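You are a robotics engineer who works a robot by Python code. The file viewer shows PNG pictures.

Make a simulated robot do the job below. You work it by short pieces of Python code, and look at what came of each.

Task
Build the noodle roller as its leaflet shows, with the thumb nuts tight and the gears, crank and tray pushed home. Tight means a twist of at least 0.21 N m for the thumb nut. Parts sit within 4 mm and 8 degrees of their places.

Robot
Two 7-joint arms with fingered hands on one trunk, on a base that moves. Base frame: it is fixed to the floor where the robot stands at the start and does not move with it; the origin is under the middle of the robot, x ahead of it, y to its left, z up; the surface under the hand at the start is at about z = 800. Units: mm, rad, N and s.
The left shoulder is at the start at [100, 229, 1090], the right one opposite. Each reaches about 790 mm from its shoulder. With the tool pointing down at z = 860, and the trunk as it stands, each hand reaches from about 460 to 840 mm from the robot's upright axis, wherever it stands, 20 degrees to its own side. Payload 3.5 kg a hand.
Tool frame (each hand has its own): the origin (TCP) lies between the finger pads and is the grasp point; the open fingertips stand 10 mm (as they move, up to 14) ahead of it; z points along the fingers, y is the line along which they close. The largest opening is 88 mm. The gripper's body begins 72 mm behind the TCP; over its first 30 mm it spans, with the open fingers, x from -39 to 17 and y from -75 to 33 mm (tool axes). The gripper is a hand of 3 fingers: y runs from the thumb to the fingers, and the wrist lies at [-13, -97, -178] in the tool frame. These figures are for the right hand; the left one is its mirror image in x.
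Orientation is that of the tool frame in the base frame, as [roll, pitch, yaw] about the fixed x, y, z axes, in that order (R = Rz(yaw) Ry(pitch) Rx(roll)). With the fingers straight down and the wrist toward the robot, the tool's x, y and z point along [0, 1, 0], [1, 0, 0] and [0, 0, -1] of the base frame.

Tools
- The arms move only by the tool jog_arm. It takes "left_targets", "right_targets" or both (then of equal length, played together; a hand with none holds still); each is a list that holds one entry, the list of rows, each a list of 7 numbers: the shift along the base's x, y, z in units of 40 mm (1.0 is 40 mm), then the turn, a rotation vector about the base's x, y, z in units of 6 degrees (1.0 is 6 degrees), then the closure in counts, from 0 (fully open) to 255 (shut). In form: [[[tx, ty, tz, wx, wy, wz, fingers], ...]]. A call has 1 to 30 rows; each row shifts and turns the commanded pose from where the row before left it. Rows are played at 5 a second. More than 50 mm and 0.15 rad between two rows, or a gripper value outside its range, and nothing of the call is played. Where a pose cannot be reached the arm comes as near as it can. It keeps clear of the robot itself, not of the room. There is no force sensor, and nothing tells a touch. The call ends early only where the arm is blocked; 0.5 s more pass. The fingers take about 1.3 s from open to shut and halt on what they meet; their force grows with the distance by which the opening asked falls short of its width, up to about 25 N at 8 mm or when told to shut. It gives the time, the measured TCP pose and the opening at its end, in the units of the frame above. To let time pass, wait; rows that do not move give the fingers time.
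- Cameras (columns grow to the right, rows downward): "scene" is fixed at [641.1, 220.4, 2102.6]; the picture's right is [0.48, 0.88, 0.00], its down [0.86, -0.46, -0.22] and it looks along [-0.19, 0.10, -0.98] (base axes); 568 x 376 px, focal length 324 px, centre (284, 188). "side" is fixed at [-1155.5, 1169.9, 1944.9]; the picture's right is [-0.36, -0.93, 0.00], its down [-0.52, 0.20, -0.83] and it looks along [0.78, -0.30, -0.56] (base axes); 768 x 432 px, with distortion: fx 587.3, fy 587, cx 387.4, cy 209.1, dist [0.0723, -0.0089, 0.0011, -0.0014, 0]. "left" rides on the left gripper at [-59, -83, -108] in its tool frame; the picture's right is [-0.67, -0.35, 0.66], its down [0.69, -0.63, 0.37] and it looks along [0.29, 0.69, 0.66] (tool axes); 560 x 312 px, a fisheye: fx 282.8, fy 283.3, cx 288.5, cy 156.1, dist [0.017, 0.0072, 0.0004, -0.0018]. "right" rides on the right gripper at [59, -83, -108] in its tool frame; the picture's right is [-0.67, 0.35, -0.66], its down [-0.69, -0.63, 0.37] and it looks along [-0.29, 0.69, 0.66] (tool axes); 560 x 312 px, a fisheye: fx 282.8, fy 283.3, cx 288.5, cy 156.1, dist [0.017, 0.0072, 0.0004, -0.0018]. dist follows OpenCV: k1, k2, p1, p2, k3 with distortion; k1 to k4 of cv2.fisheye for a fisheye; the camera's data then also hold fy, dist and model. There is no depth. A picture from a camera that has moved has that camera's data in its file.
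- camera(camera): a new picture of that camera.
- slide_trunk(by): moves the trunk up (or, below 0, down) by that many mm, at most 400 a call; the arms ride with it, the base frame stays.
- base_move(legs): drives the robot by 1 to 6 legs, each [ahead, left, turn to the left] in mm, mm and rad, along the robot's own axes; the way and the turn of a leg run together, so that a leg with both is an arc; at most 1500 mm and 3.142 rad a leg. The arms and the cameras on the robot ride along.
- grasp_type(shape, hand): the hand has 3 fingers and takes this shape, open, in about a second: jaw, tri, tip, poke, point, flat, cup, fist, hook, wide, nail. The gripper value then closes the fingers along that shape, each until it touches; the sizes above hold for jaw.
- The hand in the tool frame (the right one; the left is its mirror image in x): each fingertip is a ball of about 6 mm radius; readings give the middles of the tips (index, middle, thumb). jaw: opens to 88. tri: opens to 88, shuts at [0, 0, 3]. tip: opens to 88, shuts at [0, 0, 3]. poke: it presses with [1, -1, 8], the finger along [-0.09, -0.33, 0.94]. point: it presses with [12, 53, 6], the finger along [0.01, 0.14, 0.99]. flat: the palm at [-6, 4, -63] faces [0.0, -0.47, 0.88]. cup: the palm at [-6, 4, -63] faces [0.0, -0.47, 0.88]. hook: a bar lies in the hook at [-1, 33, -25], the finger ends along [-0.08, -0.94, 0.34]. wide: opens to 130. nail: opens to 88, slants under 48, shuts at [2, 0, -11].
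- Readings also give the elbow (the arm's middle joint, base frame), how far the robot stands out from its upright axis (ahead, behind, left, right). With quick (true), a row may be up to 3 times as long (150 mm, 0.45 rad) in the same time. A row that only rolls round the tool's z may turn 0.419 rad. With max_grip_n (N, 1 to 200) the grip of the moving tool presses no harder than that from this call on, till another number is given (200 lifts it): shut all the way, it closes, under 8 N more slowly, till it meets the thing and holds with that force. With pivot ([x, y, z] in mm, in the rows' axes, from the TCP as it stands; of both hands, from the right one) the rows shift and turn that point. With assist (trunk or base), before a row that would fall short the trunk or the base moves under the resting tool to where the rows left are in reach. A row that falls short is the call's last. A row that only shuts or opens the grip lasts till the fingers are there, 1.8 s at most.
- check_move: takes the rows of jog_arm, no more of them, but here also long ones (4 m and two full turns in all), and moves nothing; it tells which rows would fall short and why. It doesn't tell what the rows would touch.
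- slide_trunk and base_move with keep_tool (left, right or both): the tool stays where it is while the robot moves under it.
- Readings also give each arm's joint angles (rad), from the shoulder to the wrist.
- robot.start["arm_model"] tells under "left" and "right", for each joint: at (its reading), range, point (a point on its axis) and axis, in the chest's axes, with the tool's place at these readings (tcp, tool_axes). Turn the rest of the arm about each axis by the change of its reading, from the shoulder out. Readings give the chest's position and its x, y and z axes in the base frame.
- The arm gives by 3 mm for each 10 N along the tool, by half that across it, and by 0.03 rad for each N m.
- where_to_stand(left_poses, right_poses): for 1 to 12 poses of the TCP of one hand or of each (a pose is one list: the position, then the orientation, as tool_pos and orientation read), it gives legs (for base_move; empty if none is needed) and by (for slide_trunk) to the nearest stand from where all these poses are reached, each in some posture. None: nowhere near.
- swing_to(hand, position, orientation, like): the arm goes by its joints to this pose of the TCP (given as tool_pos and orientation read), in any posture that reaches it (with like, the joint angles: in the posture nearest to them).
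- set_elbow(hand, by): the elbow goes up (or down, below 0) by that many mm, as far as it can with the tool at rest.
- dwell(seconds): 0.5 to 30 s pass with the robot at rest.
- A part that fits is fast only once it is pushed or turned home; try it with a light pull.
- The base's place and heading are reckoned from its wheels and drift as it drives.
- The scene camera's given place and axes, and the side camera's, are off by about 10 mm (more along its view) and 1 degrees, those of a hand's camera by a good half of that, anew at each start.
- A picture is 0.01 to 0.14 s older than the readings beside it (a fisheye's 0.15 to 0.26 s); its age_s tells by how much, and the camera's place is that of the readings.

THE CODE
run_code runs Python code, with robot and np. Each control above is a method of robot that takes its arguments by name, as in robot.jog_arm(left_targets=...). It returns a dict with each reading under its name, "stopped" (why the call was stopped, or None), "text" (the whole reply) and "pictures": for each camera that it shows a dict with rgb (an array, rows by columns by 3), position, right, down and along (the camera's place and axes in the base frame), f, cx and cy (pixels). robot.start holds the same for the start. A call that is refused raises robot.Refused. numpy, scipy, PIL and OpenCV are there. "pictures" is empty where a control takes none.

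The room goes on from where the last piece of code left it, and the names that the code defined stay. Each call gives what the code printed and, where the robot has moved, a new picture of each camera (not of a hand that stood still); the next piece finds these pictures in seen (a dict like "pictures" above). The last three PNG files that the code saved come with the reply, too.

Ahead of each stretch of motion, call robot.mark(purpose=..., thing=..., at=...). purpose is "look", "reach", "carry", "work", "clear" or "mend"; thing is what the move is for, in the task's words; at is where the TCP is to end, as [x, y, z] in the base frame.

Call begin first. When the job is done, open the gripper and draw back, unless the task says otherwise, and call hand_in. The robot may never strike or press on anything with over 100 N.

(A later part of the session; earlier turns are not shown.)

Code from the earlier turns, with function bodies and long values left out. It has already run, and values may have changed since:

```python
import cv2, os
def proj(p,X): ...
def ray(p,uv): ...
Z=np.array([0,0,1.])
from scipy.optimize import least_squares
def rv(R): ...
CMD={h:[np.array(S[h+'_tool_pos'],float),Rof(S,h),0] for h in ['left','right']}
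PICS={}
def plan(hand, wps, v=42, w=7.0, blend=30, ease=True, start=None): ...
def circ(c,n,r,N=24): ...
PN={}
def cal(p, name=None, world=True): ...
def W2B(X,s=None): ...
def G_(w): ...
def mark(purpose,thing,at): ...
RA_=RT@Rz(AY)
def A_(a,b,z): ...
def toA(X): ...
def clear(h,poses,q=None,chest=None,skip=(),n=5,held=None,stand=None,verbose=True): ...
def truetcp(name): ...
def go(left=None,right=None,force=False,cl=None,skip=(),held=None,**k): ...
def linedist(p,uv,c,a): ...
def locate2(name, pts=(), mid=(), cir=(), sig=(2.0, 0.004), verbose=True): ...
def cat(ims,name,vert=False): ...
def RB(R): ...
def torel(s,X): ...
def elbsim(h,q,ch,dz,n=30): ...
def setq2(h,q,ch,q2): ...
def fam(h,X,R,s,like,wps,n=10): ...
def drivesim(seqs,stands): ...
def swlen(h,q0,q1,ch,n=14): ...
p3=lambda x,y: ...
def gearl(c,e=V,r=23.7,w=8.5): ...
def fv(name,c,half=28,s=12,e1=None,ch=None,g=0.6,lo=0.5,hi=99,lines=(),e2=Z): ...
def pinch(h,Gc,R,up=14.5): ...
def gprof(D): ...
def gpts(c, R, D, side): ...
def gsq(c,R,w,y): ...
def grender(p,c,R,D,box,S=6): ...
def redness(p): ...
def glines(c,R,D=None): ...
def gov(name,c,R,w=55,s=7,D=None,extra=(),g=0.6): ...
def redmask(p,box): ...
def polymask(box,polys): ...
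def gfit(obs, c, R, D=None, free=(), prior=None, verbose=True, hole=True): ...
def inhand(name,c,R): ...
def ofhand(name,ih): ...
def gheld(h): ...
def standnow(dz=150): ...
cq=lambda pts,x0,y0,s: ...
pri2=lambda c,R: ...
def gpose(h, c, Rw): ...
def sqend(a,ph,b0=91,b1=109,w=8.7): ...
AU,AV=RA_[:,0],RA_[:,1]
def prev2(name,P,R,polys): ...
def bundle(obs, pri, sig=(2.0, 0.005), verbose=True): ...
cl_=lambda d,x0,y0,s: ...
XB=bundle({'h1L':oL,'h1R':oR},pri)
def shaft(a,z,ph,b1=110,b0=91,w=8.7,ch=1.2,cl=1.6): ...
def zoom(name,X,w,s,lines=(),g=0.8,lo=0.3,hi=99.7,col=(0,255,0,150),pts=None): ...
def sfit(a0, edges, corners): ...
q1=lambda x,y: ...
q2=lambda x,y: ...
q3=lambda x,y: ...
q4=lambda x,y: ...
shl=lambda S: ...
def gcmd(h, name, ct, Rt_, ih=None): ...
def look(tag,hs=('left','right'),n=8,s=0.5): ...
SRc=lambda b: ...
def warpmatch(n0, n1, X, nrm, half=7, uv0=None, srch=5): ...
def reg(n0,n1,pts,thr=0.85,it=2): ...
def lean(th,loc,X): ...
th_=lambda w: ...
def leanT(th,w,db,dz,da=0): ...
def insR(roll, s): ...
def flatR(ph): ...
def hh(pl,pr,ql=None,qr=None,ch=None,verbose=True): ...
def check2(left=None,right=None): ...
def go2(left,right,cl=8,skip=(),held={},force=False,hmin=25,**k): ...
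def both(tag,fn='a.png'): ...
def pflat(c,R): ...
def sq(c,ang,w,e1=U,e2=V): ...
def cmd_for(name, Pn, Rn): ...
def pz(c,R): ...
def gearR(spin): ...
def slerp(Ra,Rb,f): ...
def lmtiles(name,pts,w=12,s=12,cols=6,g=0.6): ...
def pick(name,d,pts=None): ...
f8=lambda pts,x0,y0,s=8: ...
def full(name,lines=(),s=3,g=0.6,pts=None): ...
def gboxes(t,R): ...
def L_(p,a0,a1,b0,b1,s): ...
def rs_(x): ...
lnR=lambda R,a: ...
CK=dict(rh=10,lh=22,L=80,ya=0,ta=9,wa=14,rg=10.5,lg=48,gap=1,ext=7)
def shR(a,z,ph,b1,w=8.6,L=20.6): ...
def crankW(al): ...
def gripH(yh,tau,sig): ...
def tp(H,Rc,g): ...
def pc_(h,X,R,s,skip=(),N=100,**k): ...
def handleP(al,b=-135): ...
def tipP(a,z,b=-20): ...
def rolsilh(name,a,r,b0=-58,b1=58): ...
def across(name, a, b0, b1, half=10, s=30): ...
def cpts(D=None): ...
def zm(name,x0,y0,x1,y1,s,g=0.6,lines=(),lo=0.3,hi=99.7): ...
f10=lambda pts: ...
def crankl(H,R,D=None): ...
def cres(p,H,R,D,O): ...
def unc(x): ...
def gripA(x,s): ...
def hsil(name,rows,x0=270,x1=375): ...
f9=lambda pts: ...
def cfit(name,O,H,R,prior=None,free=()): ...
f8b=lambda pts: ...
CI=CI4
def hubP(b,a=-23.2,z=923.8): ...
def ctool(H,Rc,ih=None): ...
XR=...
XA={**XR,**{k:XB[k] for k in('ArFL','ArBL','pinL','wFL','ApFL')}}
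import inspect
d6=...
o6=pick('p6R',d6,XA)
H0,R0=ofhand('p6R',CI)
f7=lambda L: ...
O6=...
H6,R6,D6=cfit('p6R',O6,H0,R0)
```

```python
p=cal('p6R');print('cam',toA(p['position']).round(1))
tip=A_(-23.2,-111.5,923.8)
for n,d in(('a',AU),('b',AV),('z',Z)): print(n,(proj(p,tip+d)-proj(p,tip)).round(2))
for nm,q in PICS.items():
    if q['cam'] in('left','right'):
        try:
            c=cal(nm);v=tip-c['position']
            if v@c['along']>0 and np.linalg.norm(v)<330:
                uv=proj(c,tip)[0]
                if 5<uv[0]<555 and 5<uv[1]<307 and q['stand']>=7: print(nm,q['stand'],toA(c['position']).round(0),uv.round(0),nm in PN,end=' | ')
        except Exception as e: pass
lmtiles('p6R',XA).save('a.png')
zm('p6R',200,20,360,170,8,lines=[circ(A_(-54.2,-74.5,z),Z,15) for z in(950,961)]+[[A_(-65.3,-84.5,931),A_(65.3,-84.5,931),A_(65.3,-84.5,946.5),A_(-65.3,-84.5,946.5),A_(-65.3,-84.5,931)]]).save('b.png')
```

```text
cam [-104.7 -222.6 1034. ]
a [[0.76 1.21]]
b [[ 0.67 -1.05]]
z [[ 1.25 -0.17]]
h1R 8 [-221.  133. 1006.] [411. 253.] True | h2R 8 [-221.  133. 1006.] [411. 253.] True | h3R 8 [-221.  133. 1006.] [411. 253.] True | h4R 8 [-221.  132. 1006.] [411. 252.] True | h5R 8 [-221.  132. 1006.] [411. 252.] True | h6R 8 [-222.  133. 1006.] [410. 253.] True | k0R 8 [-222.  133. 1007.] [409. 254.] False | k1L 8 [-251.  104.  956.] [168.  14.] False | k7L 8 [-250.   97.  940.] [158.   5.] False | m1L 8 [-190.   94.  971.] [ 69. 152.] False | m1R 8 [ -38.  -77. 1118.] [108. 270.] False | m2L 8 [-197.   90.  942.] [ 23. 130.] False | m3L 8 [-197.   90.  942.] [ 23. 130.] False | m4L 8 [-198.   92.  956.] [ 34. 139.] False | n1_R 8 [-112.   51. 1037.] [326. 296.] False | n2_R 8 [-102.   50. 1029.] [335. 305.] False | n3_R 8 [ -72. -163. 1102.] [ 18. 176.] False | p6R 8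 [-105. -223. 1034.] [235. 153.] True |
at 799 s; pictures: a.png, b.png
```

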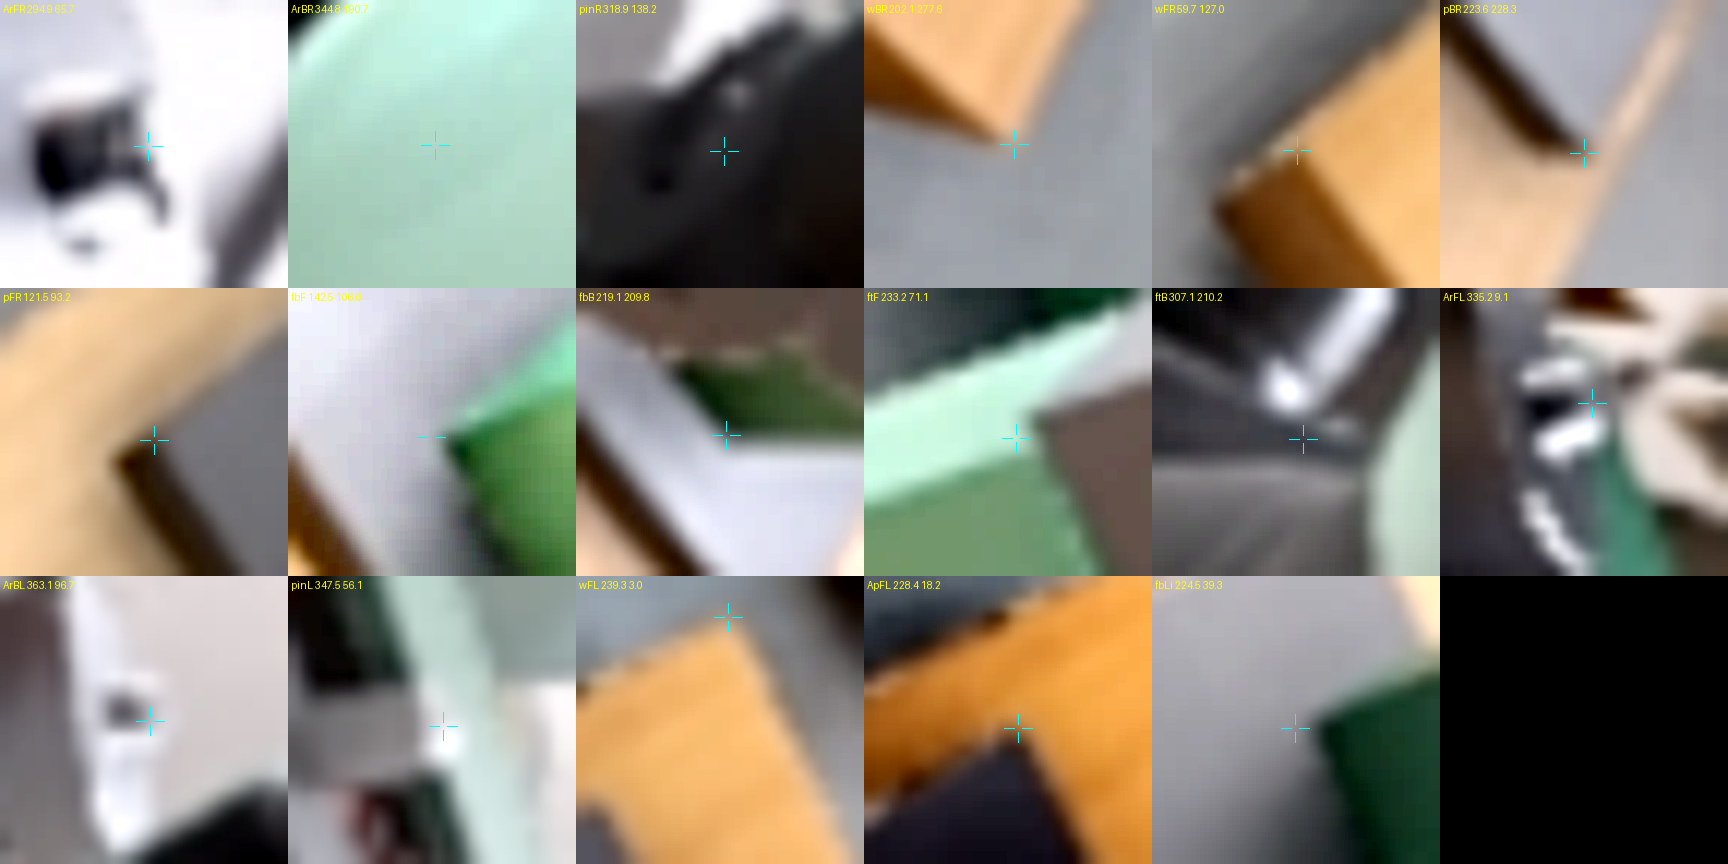

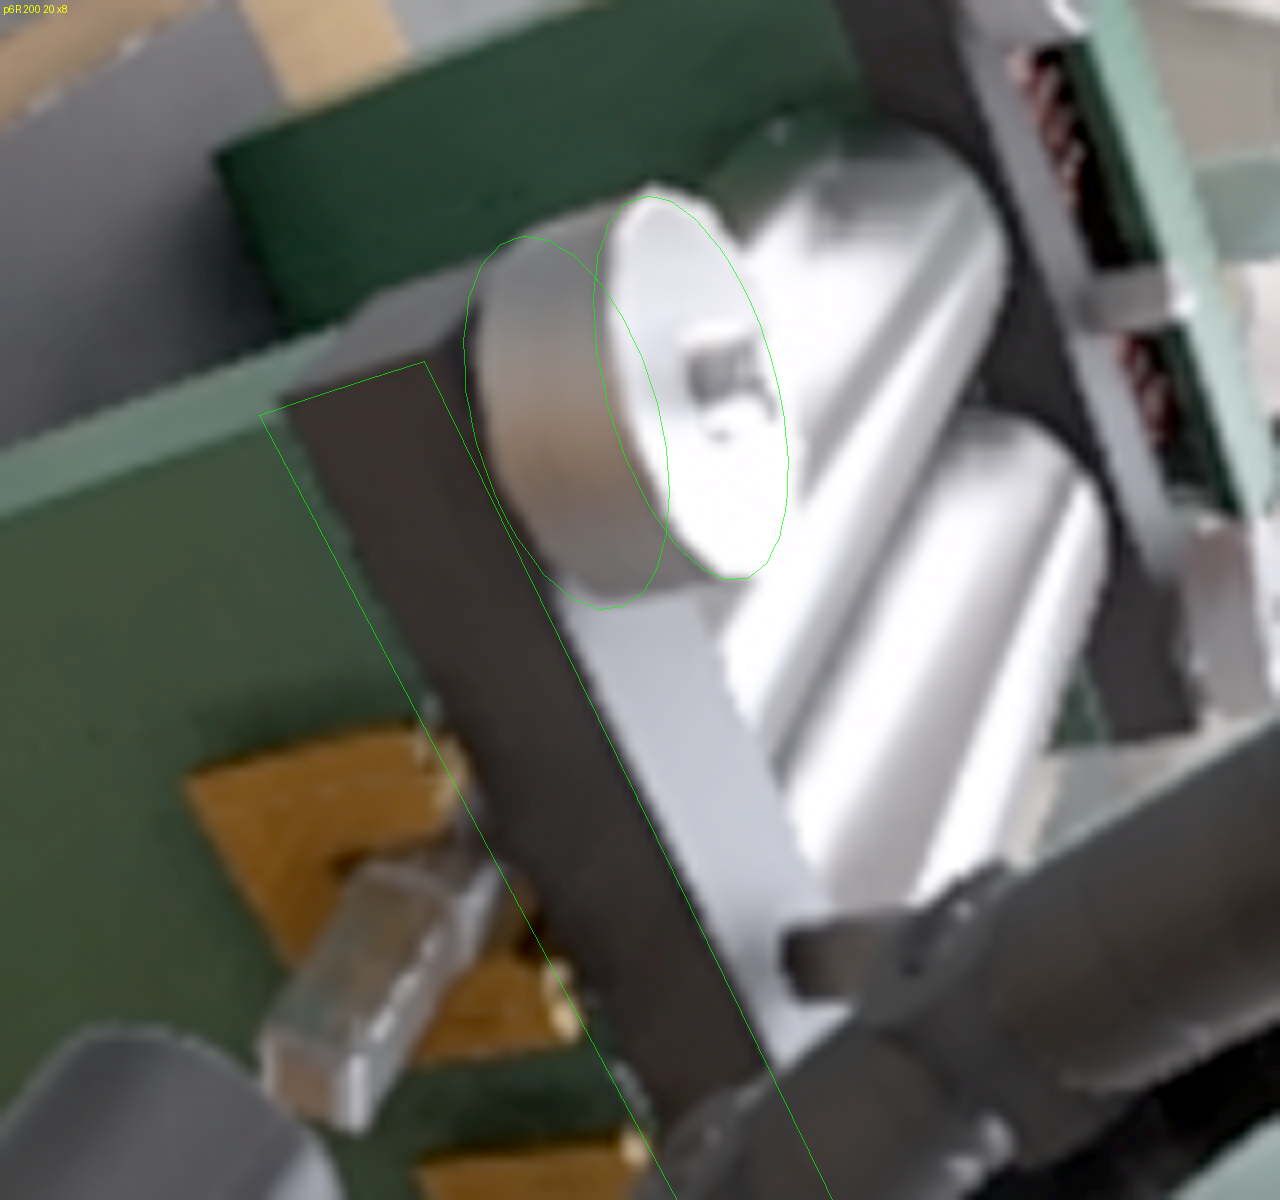

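```python
f16=lambda L:(np.array(L,float)+.5)/16-.5+[183,135]
O6=dict(outer=f16([(82,690),(95,630),(160,578),(230,572),(330,595),(460,665),(560,745),(640,825),(700,930),(640,1095),(540,1100),(430,1055),(300,985),(200,905),(120,790)]),
inner=f16([(440,218),(520,208),(610,222),(700,265),(780,325),(880,415),(945,510),(965,600)]),sil=f16([(135,570),(250,425),(380,268)]),sq=f16([(232,680),(535,825),(530,1020),(240,875)]),
ati=np.vstack([f16([(960,680),(1130,765),(1275,825)]),f7([(740,685),(880,755)])]),abo=np.vstack([f16([(720,1130),(840,1195)]),f7([(510,815)])]),ato=f16([(780,895),(1000,1000),(1270,1130)]),
hl=f7([(835,1095),(765,1265),(695,1440)]),hr=f7([(1190,1130),(1085,1470)]))
Pt,Rt=truetcp('p6R')
for nm,pr,fr in(('free',None,()),('pinch',lambda H,R:[((H+R@[37,-5,0]-Pt)@Rt[:,1]-0.3)/0.15],('rh','lh','rg','L'))):
    H6,R6,D6=cfit('p6R',O6,H0,R0,prior=pr,free=fr);print(nm,toA(H6).round(1),toA(H6-R6[:,1]*D6['lh']).round(1),np.degrees(rv(RA_.T@R6@crankW(-34).T@RA_)).round(1),'pinch y',((H6+R6@[37,-5,0]-Pt)@Rt[:,1]).round(2))
f18=lambda L:(np.array(L,float)+.5)/18-.5+[215,105]
SP=f18([(322,775),(560,835),(556,1022)]);SE=[f18([(365,705),(430,615),(505,480)]),f18([(580,785),(640,690),(695,590)]),f18([(600,930),(680,810),(745,690)])]
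def sres(x,name='p6R'):
    p=cal(name);S=shR(*x);A1=np.array(S[1][:4]);e=proj(p,A1);i=[np.linalg.norm(e-u,axis=1).argmin() for u in SP-2.3]
    o=list(((e[i]-SP)/0.6).ravel())
    for j,E in zip(i,SE): o+=list(np.abs(linedist(p,E,A1[j],AV))/0.6/0.6)
    return np.r_[o,(x[0]+23.2)/1,(x[1]-923.8)/1,(x[3]+111.5)/1.5]
s=least_squares(sres,[-22.5,924.5,34,-111.5],loss='soft_l1');print(s.x.round(2),s.fun.round(1));SX=s.x
zm('p6R',215,105,280,175,18,lines=shR(*SX)).save('c.png')
zm('p6R',180,100,380,312,7,lines=crankl(H6,R6,D6)).save('a.png')
zm('p6R',183,135,263,210,16,lines=crankl(H6,R6,D6)).save('b.png')
```

```text
cfit d [-0.93 -1.18 -3.73  0.25 -2.97  2.97] rms 1.01 sd [0.12 0.2  0.3  0.56 0.56 0.29]
free [ -30.6 -147.2  928.1] [ -30.2 -129.6  928.8] [ 2.4  3.  -1.5] pinch y 0.03
cfit d [-1.05 -1.59 -2.67  0.46 -1.24  3.24  0.41  0.35 -0.27 -0.14] rms 0.73 sd [0.23 0.3  0.5  0.56 0.81 0.39 0.13 0.24 0.15 0.36]
pinch [ -29.8 -146.8  927.3] [ -29.3 -128.8  928.2] [ 2.7  1.2 -1.5] pinch y 0.26
[ -21.34  924.71   28.28 -111.77] [-0.2 -0.3 -1.1  0.2 -0.1 -0.8  0.   0.4  1.   0.   0.1  0.5  0.3  0.4  0.1  1.9  0.9 -0.2]
at 799 s; pictures: c.png, a.png, b.png
```

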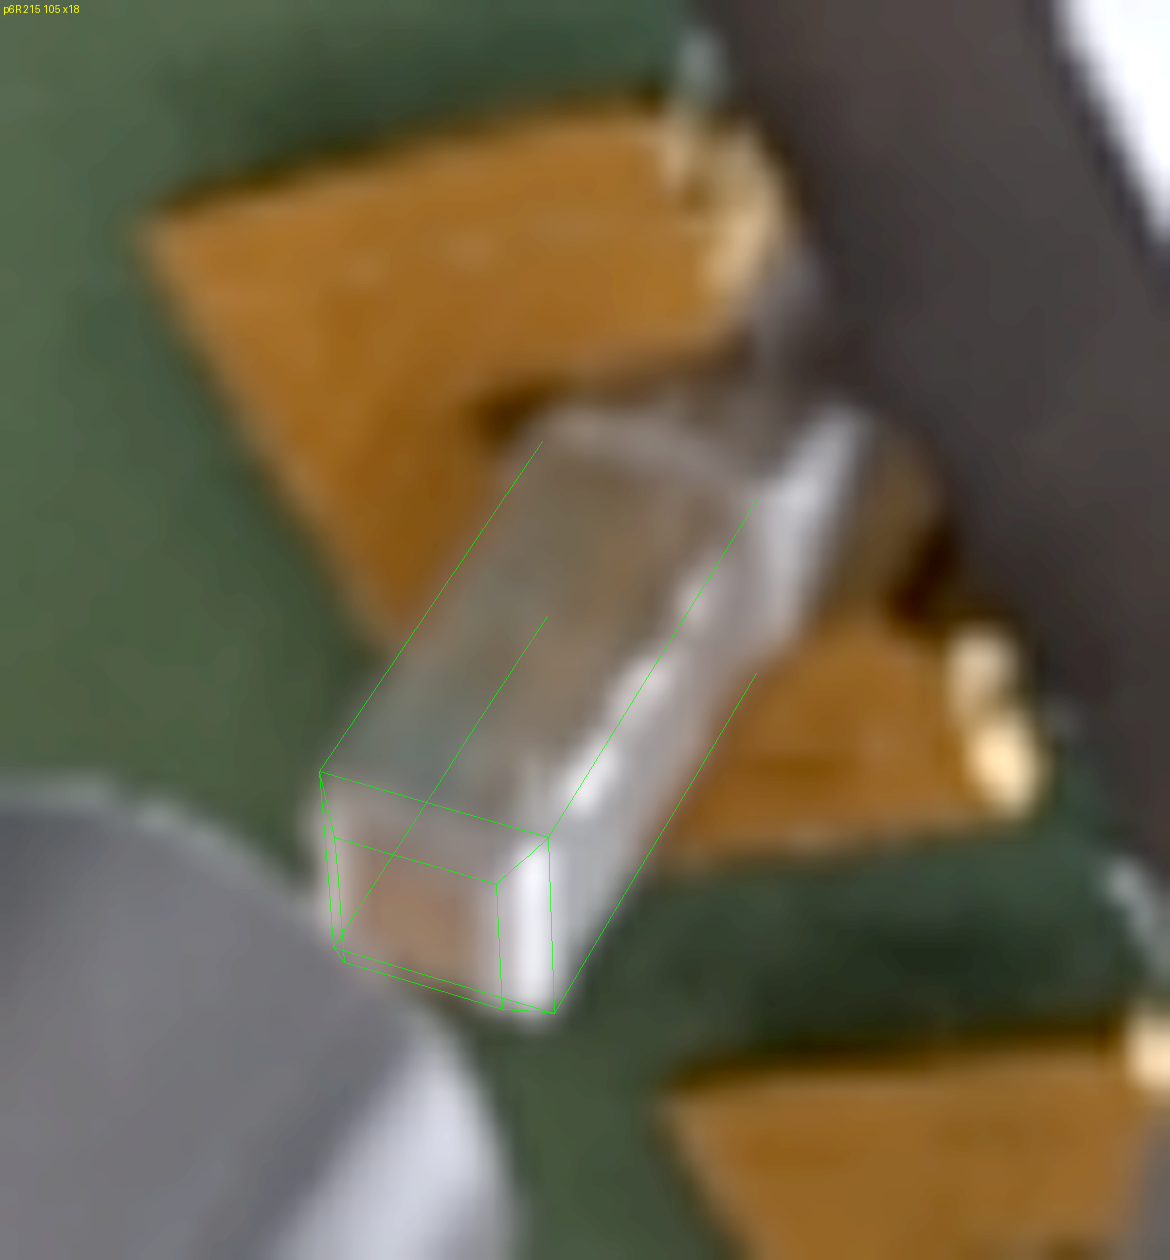

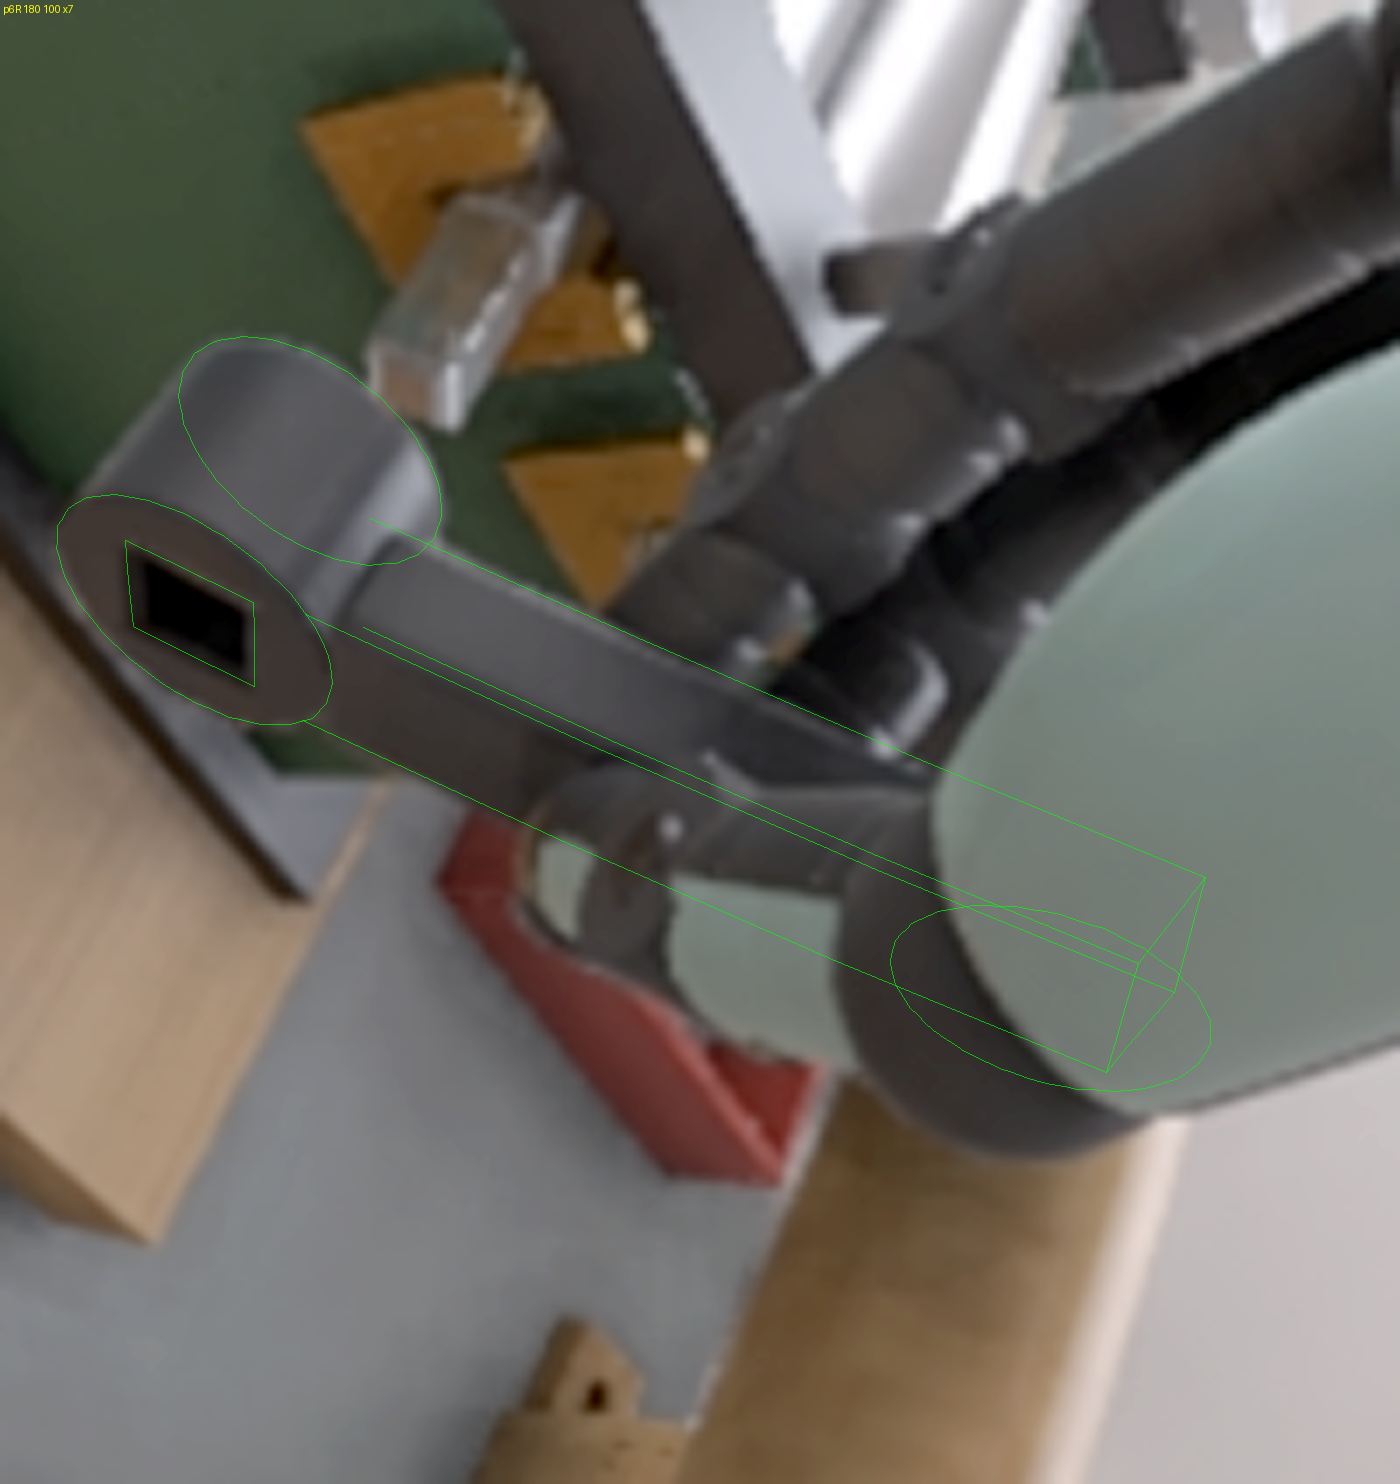

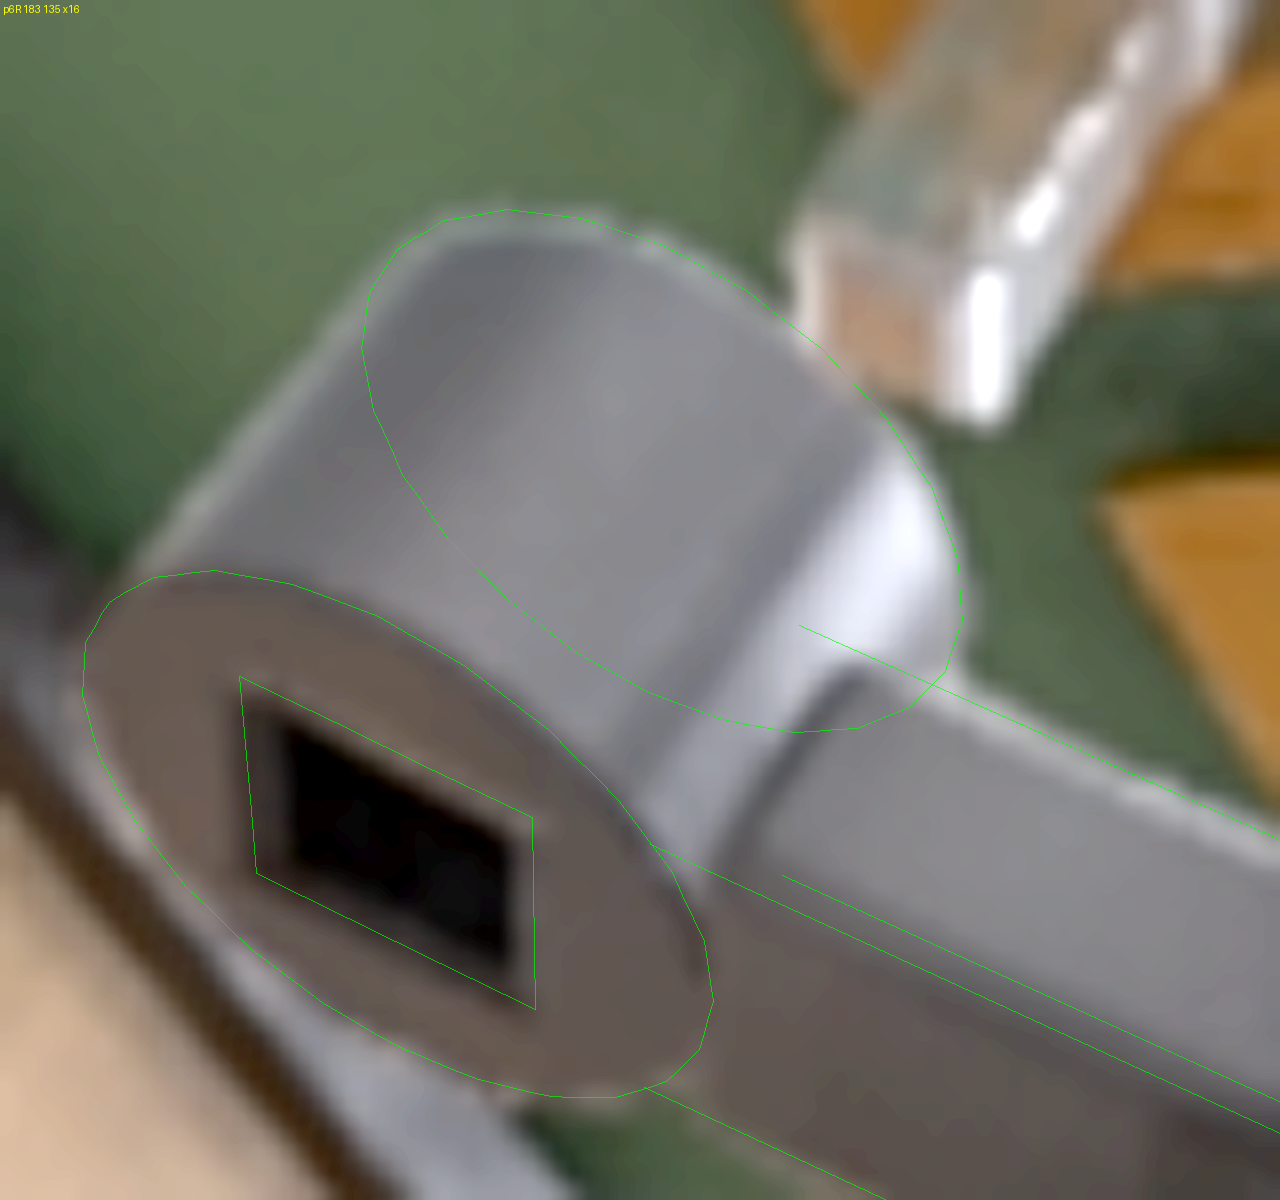

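```python
CK.update(D6);CI=inhand('p6R',H6,R6);hp=cpts()@CI[1].T+CI[0]
tgt=lambda b,al,pic='p6R',a=-21.8,z=924.4:gcmd('right',pic,hubP(b,a,z),crankW(al),ih=CI)
g=CMD['right'][2];print(g)
P1,R1=tgt(-138,-31);P2,R2=tgt(-132,-31)
ps=plan('right',[(P1,R1,g),(P2,R2,g)],v=5,w=2,blend=3)
for b,al in((-132,-31),(-117,-31),(-112,-31),(-107,-31),(-107,-26),(-107,-22),(-107,-18)):
    P,R=ctool(hubP(b,-21.8,924.4),crankW(al));Pb,Rb=W2B(P),RB(R)
    print(b,al,end=' ');clear('right',[(Pb,Rb,G_(9))],skip=('wood',),n=4)
mark('carry','crank',tgt(-107,-24)[0])
go(right=ps,held=hp);look('p7',('right',))
full('p7R',crankl(*ofhand('p7R',CI))).save('a.png')
```

```text
247.7556818181818
-132 -31   clear: [('nutFR', (21, 'fing', 0)), ('pinR', (24, 'fing', 0)), ('capR', (25, 'fing', 0)), ('rod-54-74', (29, 'fing', 0))]
-117 -31   clear: [('pinR', (12, 'fing', 0)), ('capR', (14, 'fing', 0)), ('nutFR', (19, 'fing', 0)), ('rod-54-74', (24, 'fing', 0))]
-112 -31   clear: [('pinR', (8, 'fing', 0)), ('capR', (10, 'fing', 0)), ('nutFR', (19, 'fing', 0)), ('frameR', (21, 'fing', 0))]
-107 -31   clear: [('pinR', (5, 'fing', 0)), ('capR', (6, 'fing', 0)), ('frameR', (19, 'fing', 0)), ('nutFR', (19, 'fing', 0))]
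-107 -26   clear: [('capR', (7, 'fing', 0)), ('pinR', (7, 'fing', 0)), ('nutFR', (15, 'fing', 0)), ('rod-54-74', (19, 'fing', 0))]
-107 -22   clear: [('capR', (8, 'fing', 0)), ('pinR', (8, 'fing', 0)), ('nutFR', (12, 'fing', 0)), ('rod-54-74', (16, 'fing', 0))]
-107 -18   clear: [('capR', (8, 'fing', 0)), ('pinR', (9, 'fing', 0)), ('nutFR', (10, 'fing', 0)), ('rod-54-74', (12, 'fing', 0))]
right ok rows 5 min margin 0.57 j5 row 0 err 0.1 camgap 96 max dq 0.04 elbow zmin 1097 end elb [ 192. -263. 1097.] q [ 1.22  1.42 -0.83  1.87  2.19 -1.09 -0.79]
  clear: [('nutFR', (23, 'fing', 4)), ('pinR', (24, 'fing', 4)), ('capR', (26, 'fing', 4)), ('frameR', (29, 'held', 4))]
t 800.6 stopped None base [-142.6, 193.5, 0.274] chest [-104.2, 204.6, 1085.3]
right T [458.1 -29.4 961.5] err [-3.8 -2.8  1.8] rot err [-0.04  0.09 -0.04] w 8.5 elb [ 144. -284. 1101.] q [ 1.22  1.44 -0.82  1.89  2.2  -1.09 -0.79]
right settled [490.3  -3.2 962.4] err [-3.1 -2.8  2.7] [-0.15  0.02  0.01]
at 801 s; pictures: scene, right, side, a.png
```

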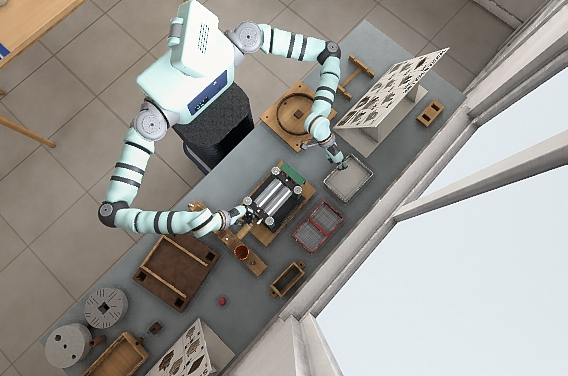

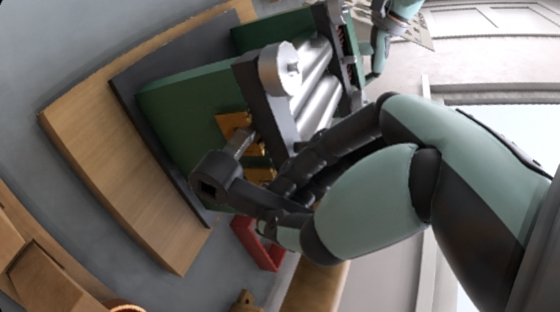

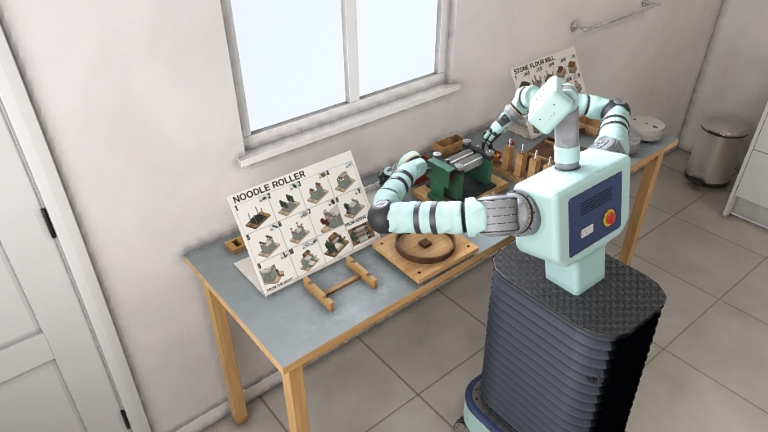

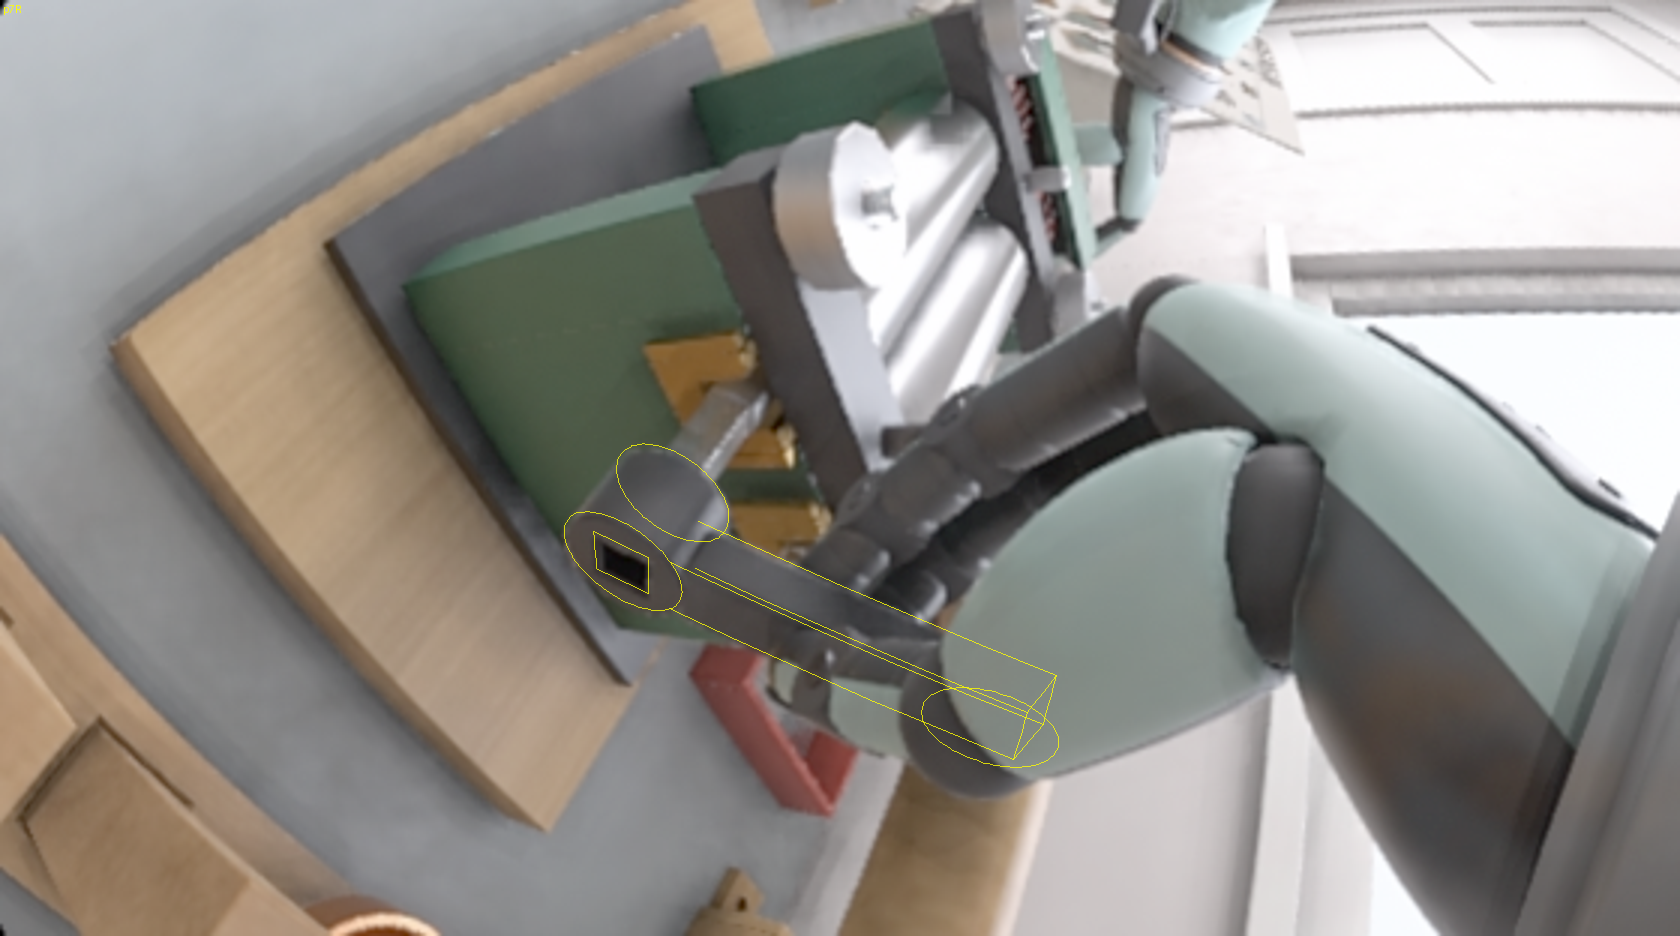

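```python
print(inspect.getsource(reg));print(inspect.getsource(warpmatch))
def onb(name,uv,b):
    p=cal(name);d=ray(p,np.array([uv],float))[0] if 'ray' in globals() else None
    o=p['position'];t=((A_(0,b,0)-o)@AV)/(d@AV);return o+t*d
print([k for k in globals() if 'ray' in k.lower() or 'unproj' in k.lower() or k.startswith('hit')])
```

```text
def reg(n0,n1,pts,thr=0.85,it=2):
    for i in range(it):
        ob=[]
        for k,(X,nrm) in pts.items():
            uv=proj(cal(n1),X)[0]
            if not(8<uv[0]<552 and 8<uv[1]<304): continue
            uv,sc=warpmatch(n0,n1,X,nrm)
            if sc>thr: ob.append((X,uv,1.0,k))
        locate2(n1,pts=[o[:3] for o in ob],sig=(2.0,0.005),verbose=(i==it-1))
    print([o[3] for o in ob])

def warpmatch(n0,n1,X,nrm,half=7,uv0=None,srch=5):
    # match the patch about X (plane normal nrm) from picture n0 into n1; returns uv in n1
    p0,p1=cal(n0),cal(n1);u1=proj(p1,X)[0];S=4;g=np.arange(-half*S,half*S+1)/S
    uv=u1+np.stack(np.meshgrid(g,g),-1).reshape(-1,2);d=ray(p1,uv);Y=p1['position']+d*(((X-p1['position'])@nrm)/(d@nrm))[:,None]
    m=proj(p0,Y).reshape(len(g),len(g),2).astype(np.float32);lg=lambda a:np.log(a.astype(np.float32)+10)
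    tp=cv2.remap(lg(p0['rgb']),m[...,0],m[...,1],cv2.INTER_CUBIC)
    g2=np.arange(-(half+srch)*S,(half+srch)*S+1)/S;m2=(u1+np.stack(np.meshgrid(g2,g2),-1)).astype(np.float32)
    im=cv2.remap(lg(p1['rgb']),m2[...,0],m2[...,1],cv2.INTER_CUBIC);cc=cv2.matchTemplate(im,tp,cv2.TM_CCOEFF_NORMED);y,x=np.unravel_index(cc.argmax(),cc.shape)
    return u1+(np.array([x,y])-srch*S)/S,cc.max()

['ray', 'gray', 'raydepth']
at 801 s; pictures: none, as the robot has not moved
```

```python
RP={k:(XA[k],Z) for k in('wBR','wFR','pBR','pFR','ApFL')}
RP.update({k:(XA[k],AV) for k in('fbF','fbB','fbLi')})
RP.update(dict(cap=(onb('p6R',(235,69.5),-83.5),AV),bk1=(onb('p6R',(222.6,117),-87.5),AV),bk2=(onb('p6R',(252,166),-87.5),AV),bk3=(onb('p6R',(252,112),-87.5),AV),sh=(A_(-21.5,-92,929),AV),nut=(A_(-54.2,-74.5,963),AV),nut2=(A_(-66,-70,960),AV),pin=(A_(0,-77,947),AV),pinL=(A_(0,74.5,955),AV),ro=(onb('p6R',(338,85),64),AV)))
RPR=RP
reg('p6R','p7R',RPR)
H7,R7=ofhand('p7R',CI);print(toA(H7).round(1),toA(H7-R7[:,1]*18).round(1),np.degrees(rv(RA_.T@R7@crankW(-31).T@RA_)).round(1))
zm('p7R',183,105,283,210,13,lines=crankl(H7,R7)+shR(*SX)).save('a.png')
```

```text
locate p7R [ 0.3  1.1 -0.6] [0.09 0.06 0.1 ] [-0.1  0.  -0.3 -0.3 -0.1  0.  -0.  -0.   0.2  0.2  0.4 -0.2  0.1  0.2 -0.   0.3 -0.1 -0.2  0.4  0.3 -0.3 -0.2 -0.  -0.2 -0.3  0.   0.5  0.3 -0.2  0.1 -0.2 -0.2]
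['wBR', 'wFR', 'pBR', 'pFR', 'fbF', 'fbB', 'fbLi', 'cap', 'bk1', 'bk3', 'sh', 'nut', 'nut2', 'pin', 'pinL', 'ro']
[ -21.  -133.7  925. ] [ -21.  -115.7  925. ] [-0.1 -0.   0. ]
at 801 s; pictures: a.png
```

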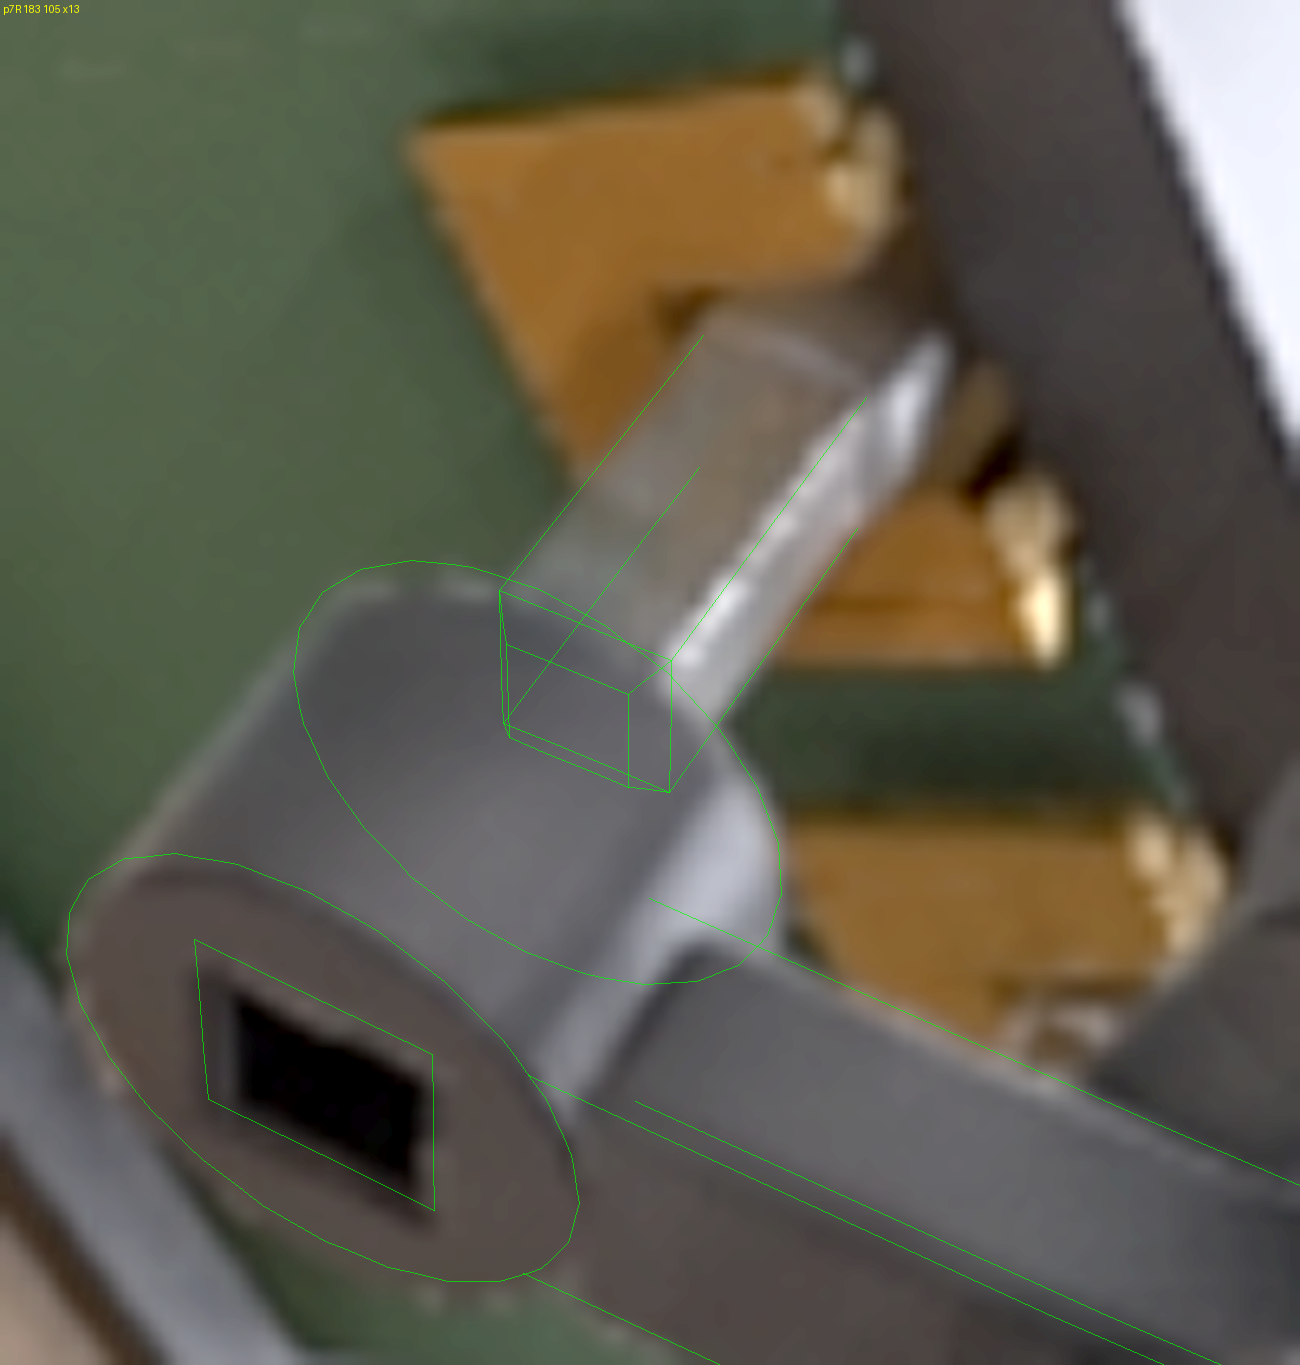

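```python
def pshift(n0,n1,uv,half=7,srch=6):
    S=6;lg=lambda n:np.log(PICS[n]['rgb'].astype(np.float32)+10)
    gr=lambda h:(np.array(uv)+np.stack(np.meshgrid(*[np.arange(-h*S,h*S+1)/S]*2),-1)).astype(np.float32)
    m,m2=gr(half),gr(half+srch);a=cv2.remap(lg(n0),m[...,0],m[...,1],cv2.INTER_CUBIC);b=cv2.remap(lg(n1),m2[...,0],m2[...,1],cv2.INTER_CUBIC)
    cc=cv2.matchTemplate(b,a,cv2.TM_CCOEFF_NORMED);y,x=np.unravel_index(cc.argmax(),cc.shape);return ((np.array([x,y])-srch*S)/S).round(2),round(float(cc.max()),2)
for uv,h in(((207,187),10),((232,182),8),((270,196),6),((275,225),8),((290,190),8),((320,250),10),((292,275),8),((345,275),8)): print(uv,pshift('p6R','p7R',uv,h))
f13=lambda L:(np.array(L,float)+.5)/13-.5+[183,105]
O7=dict(outer=f13([(72,950),(90,905),(170,868),(260,885),(380,945),(470,1020),(530,1085),(480,1297),(380,1275),(270,1220),(170,1145),(100,1050)]),
inner=f13([(350,592),(420,575),(500,590),(620,650),(710,735),(765,810),(780,880)]),sil=f13([(130,855),(220,745),(300,650)]),sq=f13([(197,957),(433,1073),(433,1228),(205,1112)]),ati=f13([(850,1000),(1050,1088),(1270,1180)]),abo=f13([(560,1305),(660,1355)]),hl=O6['hl'],hr=O6['hr'])
Pt,Rt=truetcp('p7R');pr=lambda H,R:np.r_[((H+R@[37,-5,0]-Pt)@Rt[:,1]-0.3)/0.15,(H+R@[37,0,0]-H7-R7@[37,0,0])/0.5,np.degrees(rv(R@R7.T))/1.5]
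H7b,R7b,_=cfit('p7R',O7,H7,R7,prior=pr);print(toA(H7b).round(1),toA(H7b-R7b[:,1]*18).round(1),np.degrees(rv(RA_.T@R7b@crankW(-31).T@RA_)).round(1))
cat([zm(n,180,130,380,312,4) for n in('p6R','p7R')]).save('a.png')
```

```text
(207, 187) (array([0.5 , 1.17]), 0.94)
(232, 182) (array([0.83, 0.83]), 0.95)
(270, 196) (array([-2.83, -1.33]), 0.98)
(275, 225) (array([0.83, 0.83]), 0.98)
(290, 190) (array([ 0.33, -0.17]), 0.95)
(320, 250) (array([ 0.  , -0.17]), 1.0)
(292, 275) (array([0.17, 3.67]), 0.9)
(345, 275) (array([0.17, 6.  ]), 0.99)
cfit d [ 0.08 -0.12  1.15 -0.36  1.09  0.22] rms 0.48 sd [0.09 0.12 0.21 0.5  0.52 0.19]
[ -20.  -133.6  924.5] [ -19.9 -115.6  924.5] [-0.1 -1.1 -0.4]
Traceback (most recent call last):
  File "code526", line 12, in <module>
    cat([zm(n,180,130,380,312,4) for n in('p6R','p7R')]).save('a.png')
    ~~~^^^^^^^^^^^^^^^^^^^^^^^^^^^^^^^^^^^^^^^^^^^^^^^^^
TypeError: cat() missing 1 required positional argument: 'name'
at 801 s; pictures: none, as the robot has not moved
```

```python
CI=inhand('p7R',H7b,R7b);hp=cpts()@CI[1].T+CI[0]
tgt=lambda b,al,pic,a=-22.0,z=924.5:gcmd('right',pic,hubP(b,a,z),crankW(al),ih=CI)
ps=[(*tgt(b,-31.3,'p7R'),g) for b in(-132.5,-131,-129.5,-128,-126,-124)]
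go(right=ps,held=hp);look('p8',('right',));reg('p7R','p8R',RPR)
H8,R8=ofhand('p8R',CI);print(toA(H8).round(1),toA(H8-R8[:,1]*18).round(1),np.degrees(rv(RA_.T@R8@crankW(-31).T@RA_)).round(1))
for uv,h in(((207,187),10),((232,182),8),((275,225),8)): print(uv,pshift('p7R','p8R',uv,h))
zm('p8R',183,105,283,210,13,lines=crankl(H8,R8)+shR(*SX)).save('a.png')
```

```text
right ok rows 6 min margin 0.65 j5 row 0 err 0.1 camgap 96 max dq 0.03 elbow zmin 1096 end elb [ 200. -259. 1096.] q [ 1.25  1.39 -0.84  1.86  2.19 -1.12 -0.75]
  clear: [('pinR', (16, 'fing', 5)), ('frameR', (19, 'held', 5)), ('capR', (19, 'fing', 5)), ('nutFR', (21, 'fing', 5))]
t 802.8 stopped None base [-142.6, 193.5, 0.274] chest [-104.1, 204.5, 1085.3]
right T [458.4 -20.5 960.9] err [-2.5 -3.6  1.6] rot err [-0.11  0.12  0.07] w 8.6 elb [ 154. -276. 1101.] q [ 1.24  1.41 -0.83  1.88  2.2  -1.12 -0.75]
right settled [489.3   6.1 960.6] err [-2.8 -3.2  1.3] [-0.04  0.07  0.18]
locate p8R [-0.1  1.2  1.3] [0.15 0.04 0.12] [-0.  -0.2 -0.3  0.2 -0.   0.   0.   0.2  0.   0.   0.3 -0.   0.2 -0.2  0.   0.   0.5 -0.   0.  -0.3 -0.5 -0.  -0.5  0.5  0.3 -0.5  0.1 -0.  -0.2  0.1 -0.   0.3]
['wBR', 'wFR', 'pBR', 'pFR', 'ApFL', 'fbF', 'fbB', 'fbLi', 'cap', 'bk1', 'bk3', 'sh', 'nut', 'nut2', 'pinL', 'ro']
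[ -22.2 -124.5  924.8] [ -22.2 -106.5  924.9] [0.1 0.4 0.1]
(207, 187) (array([-1.,  6.]), 0.93)
(232, 182) (array([-1.17,  3.17]), 0.93)
(275, 225) (array([1.17, 0.67]), 0.98)
at 803 s; pictures: scene, right, side, a.png
```

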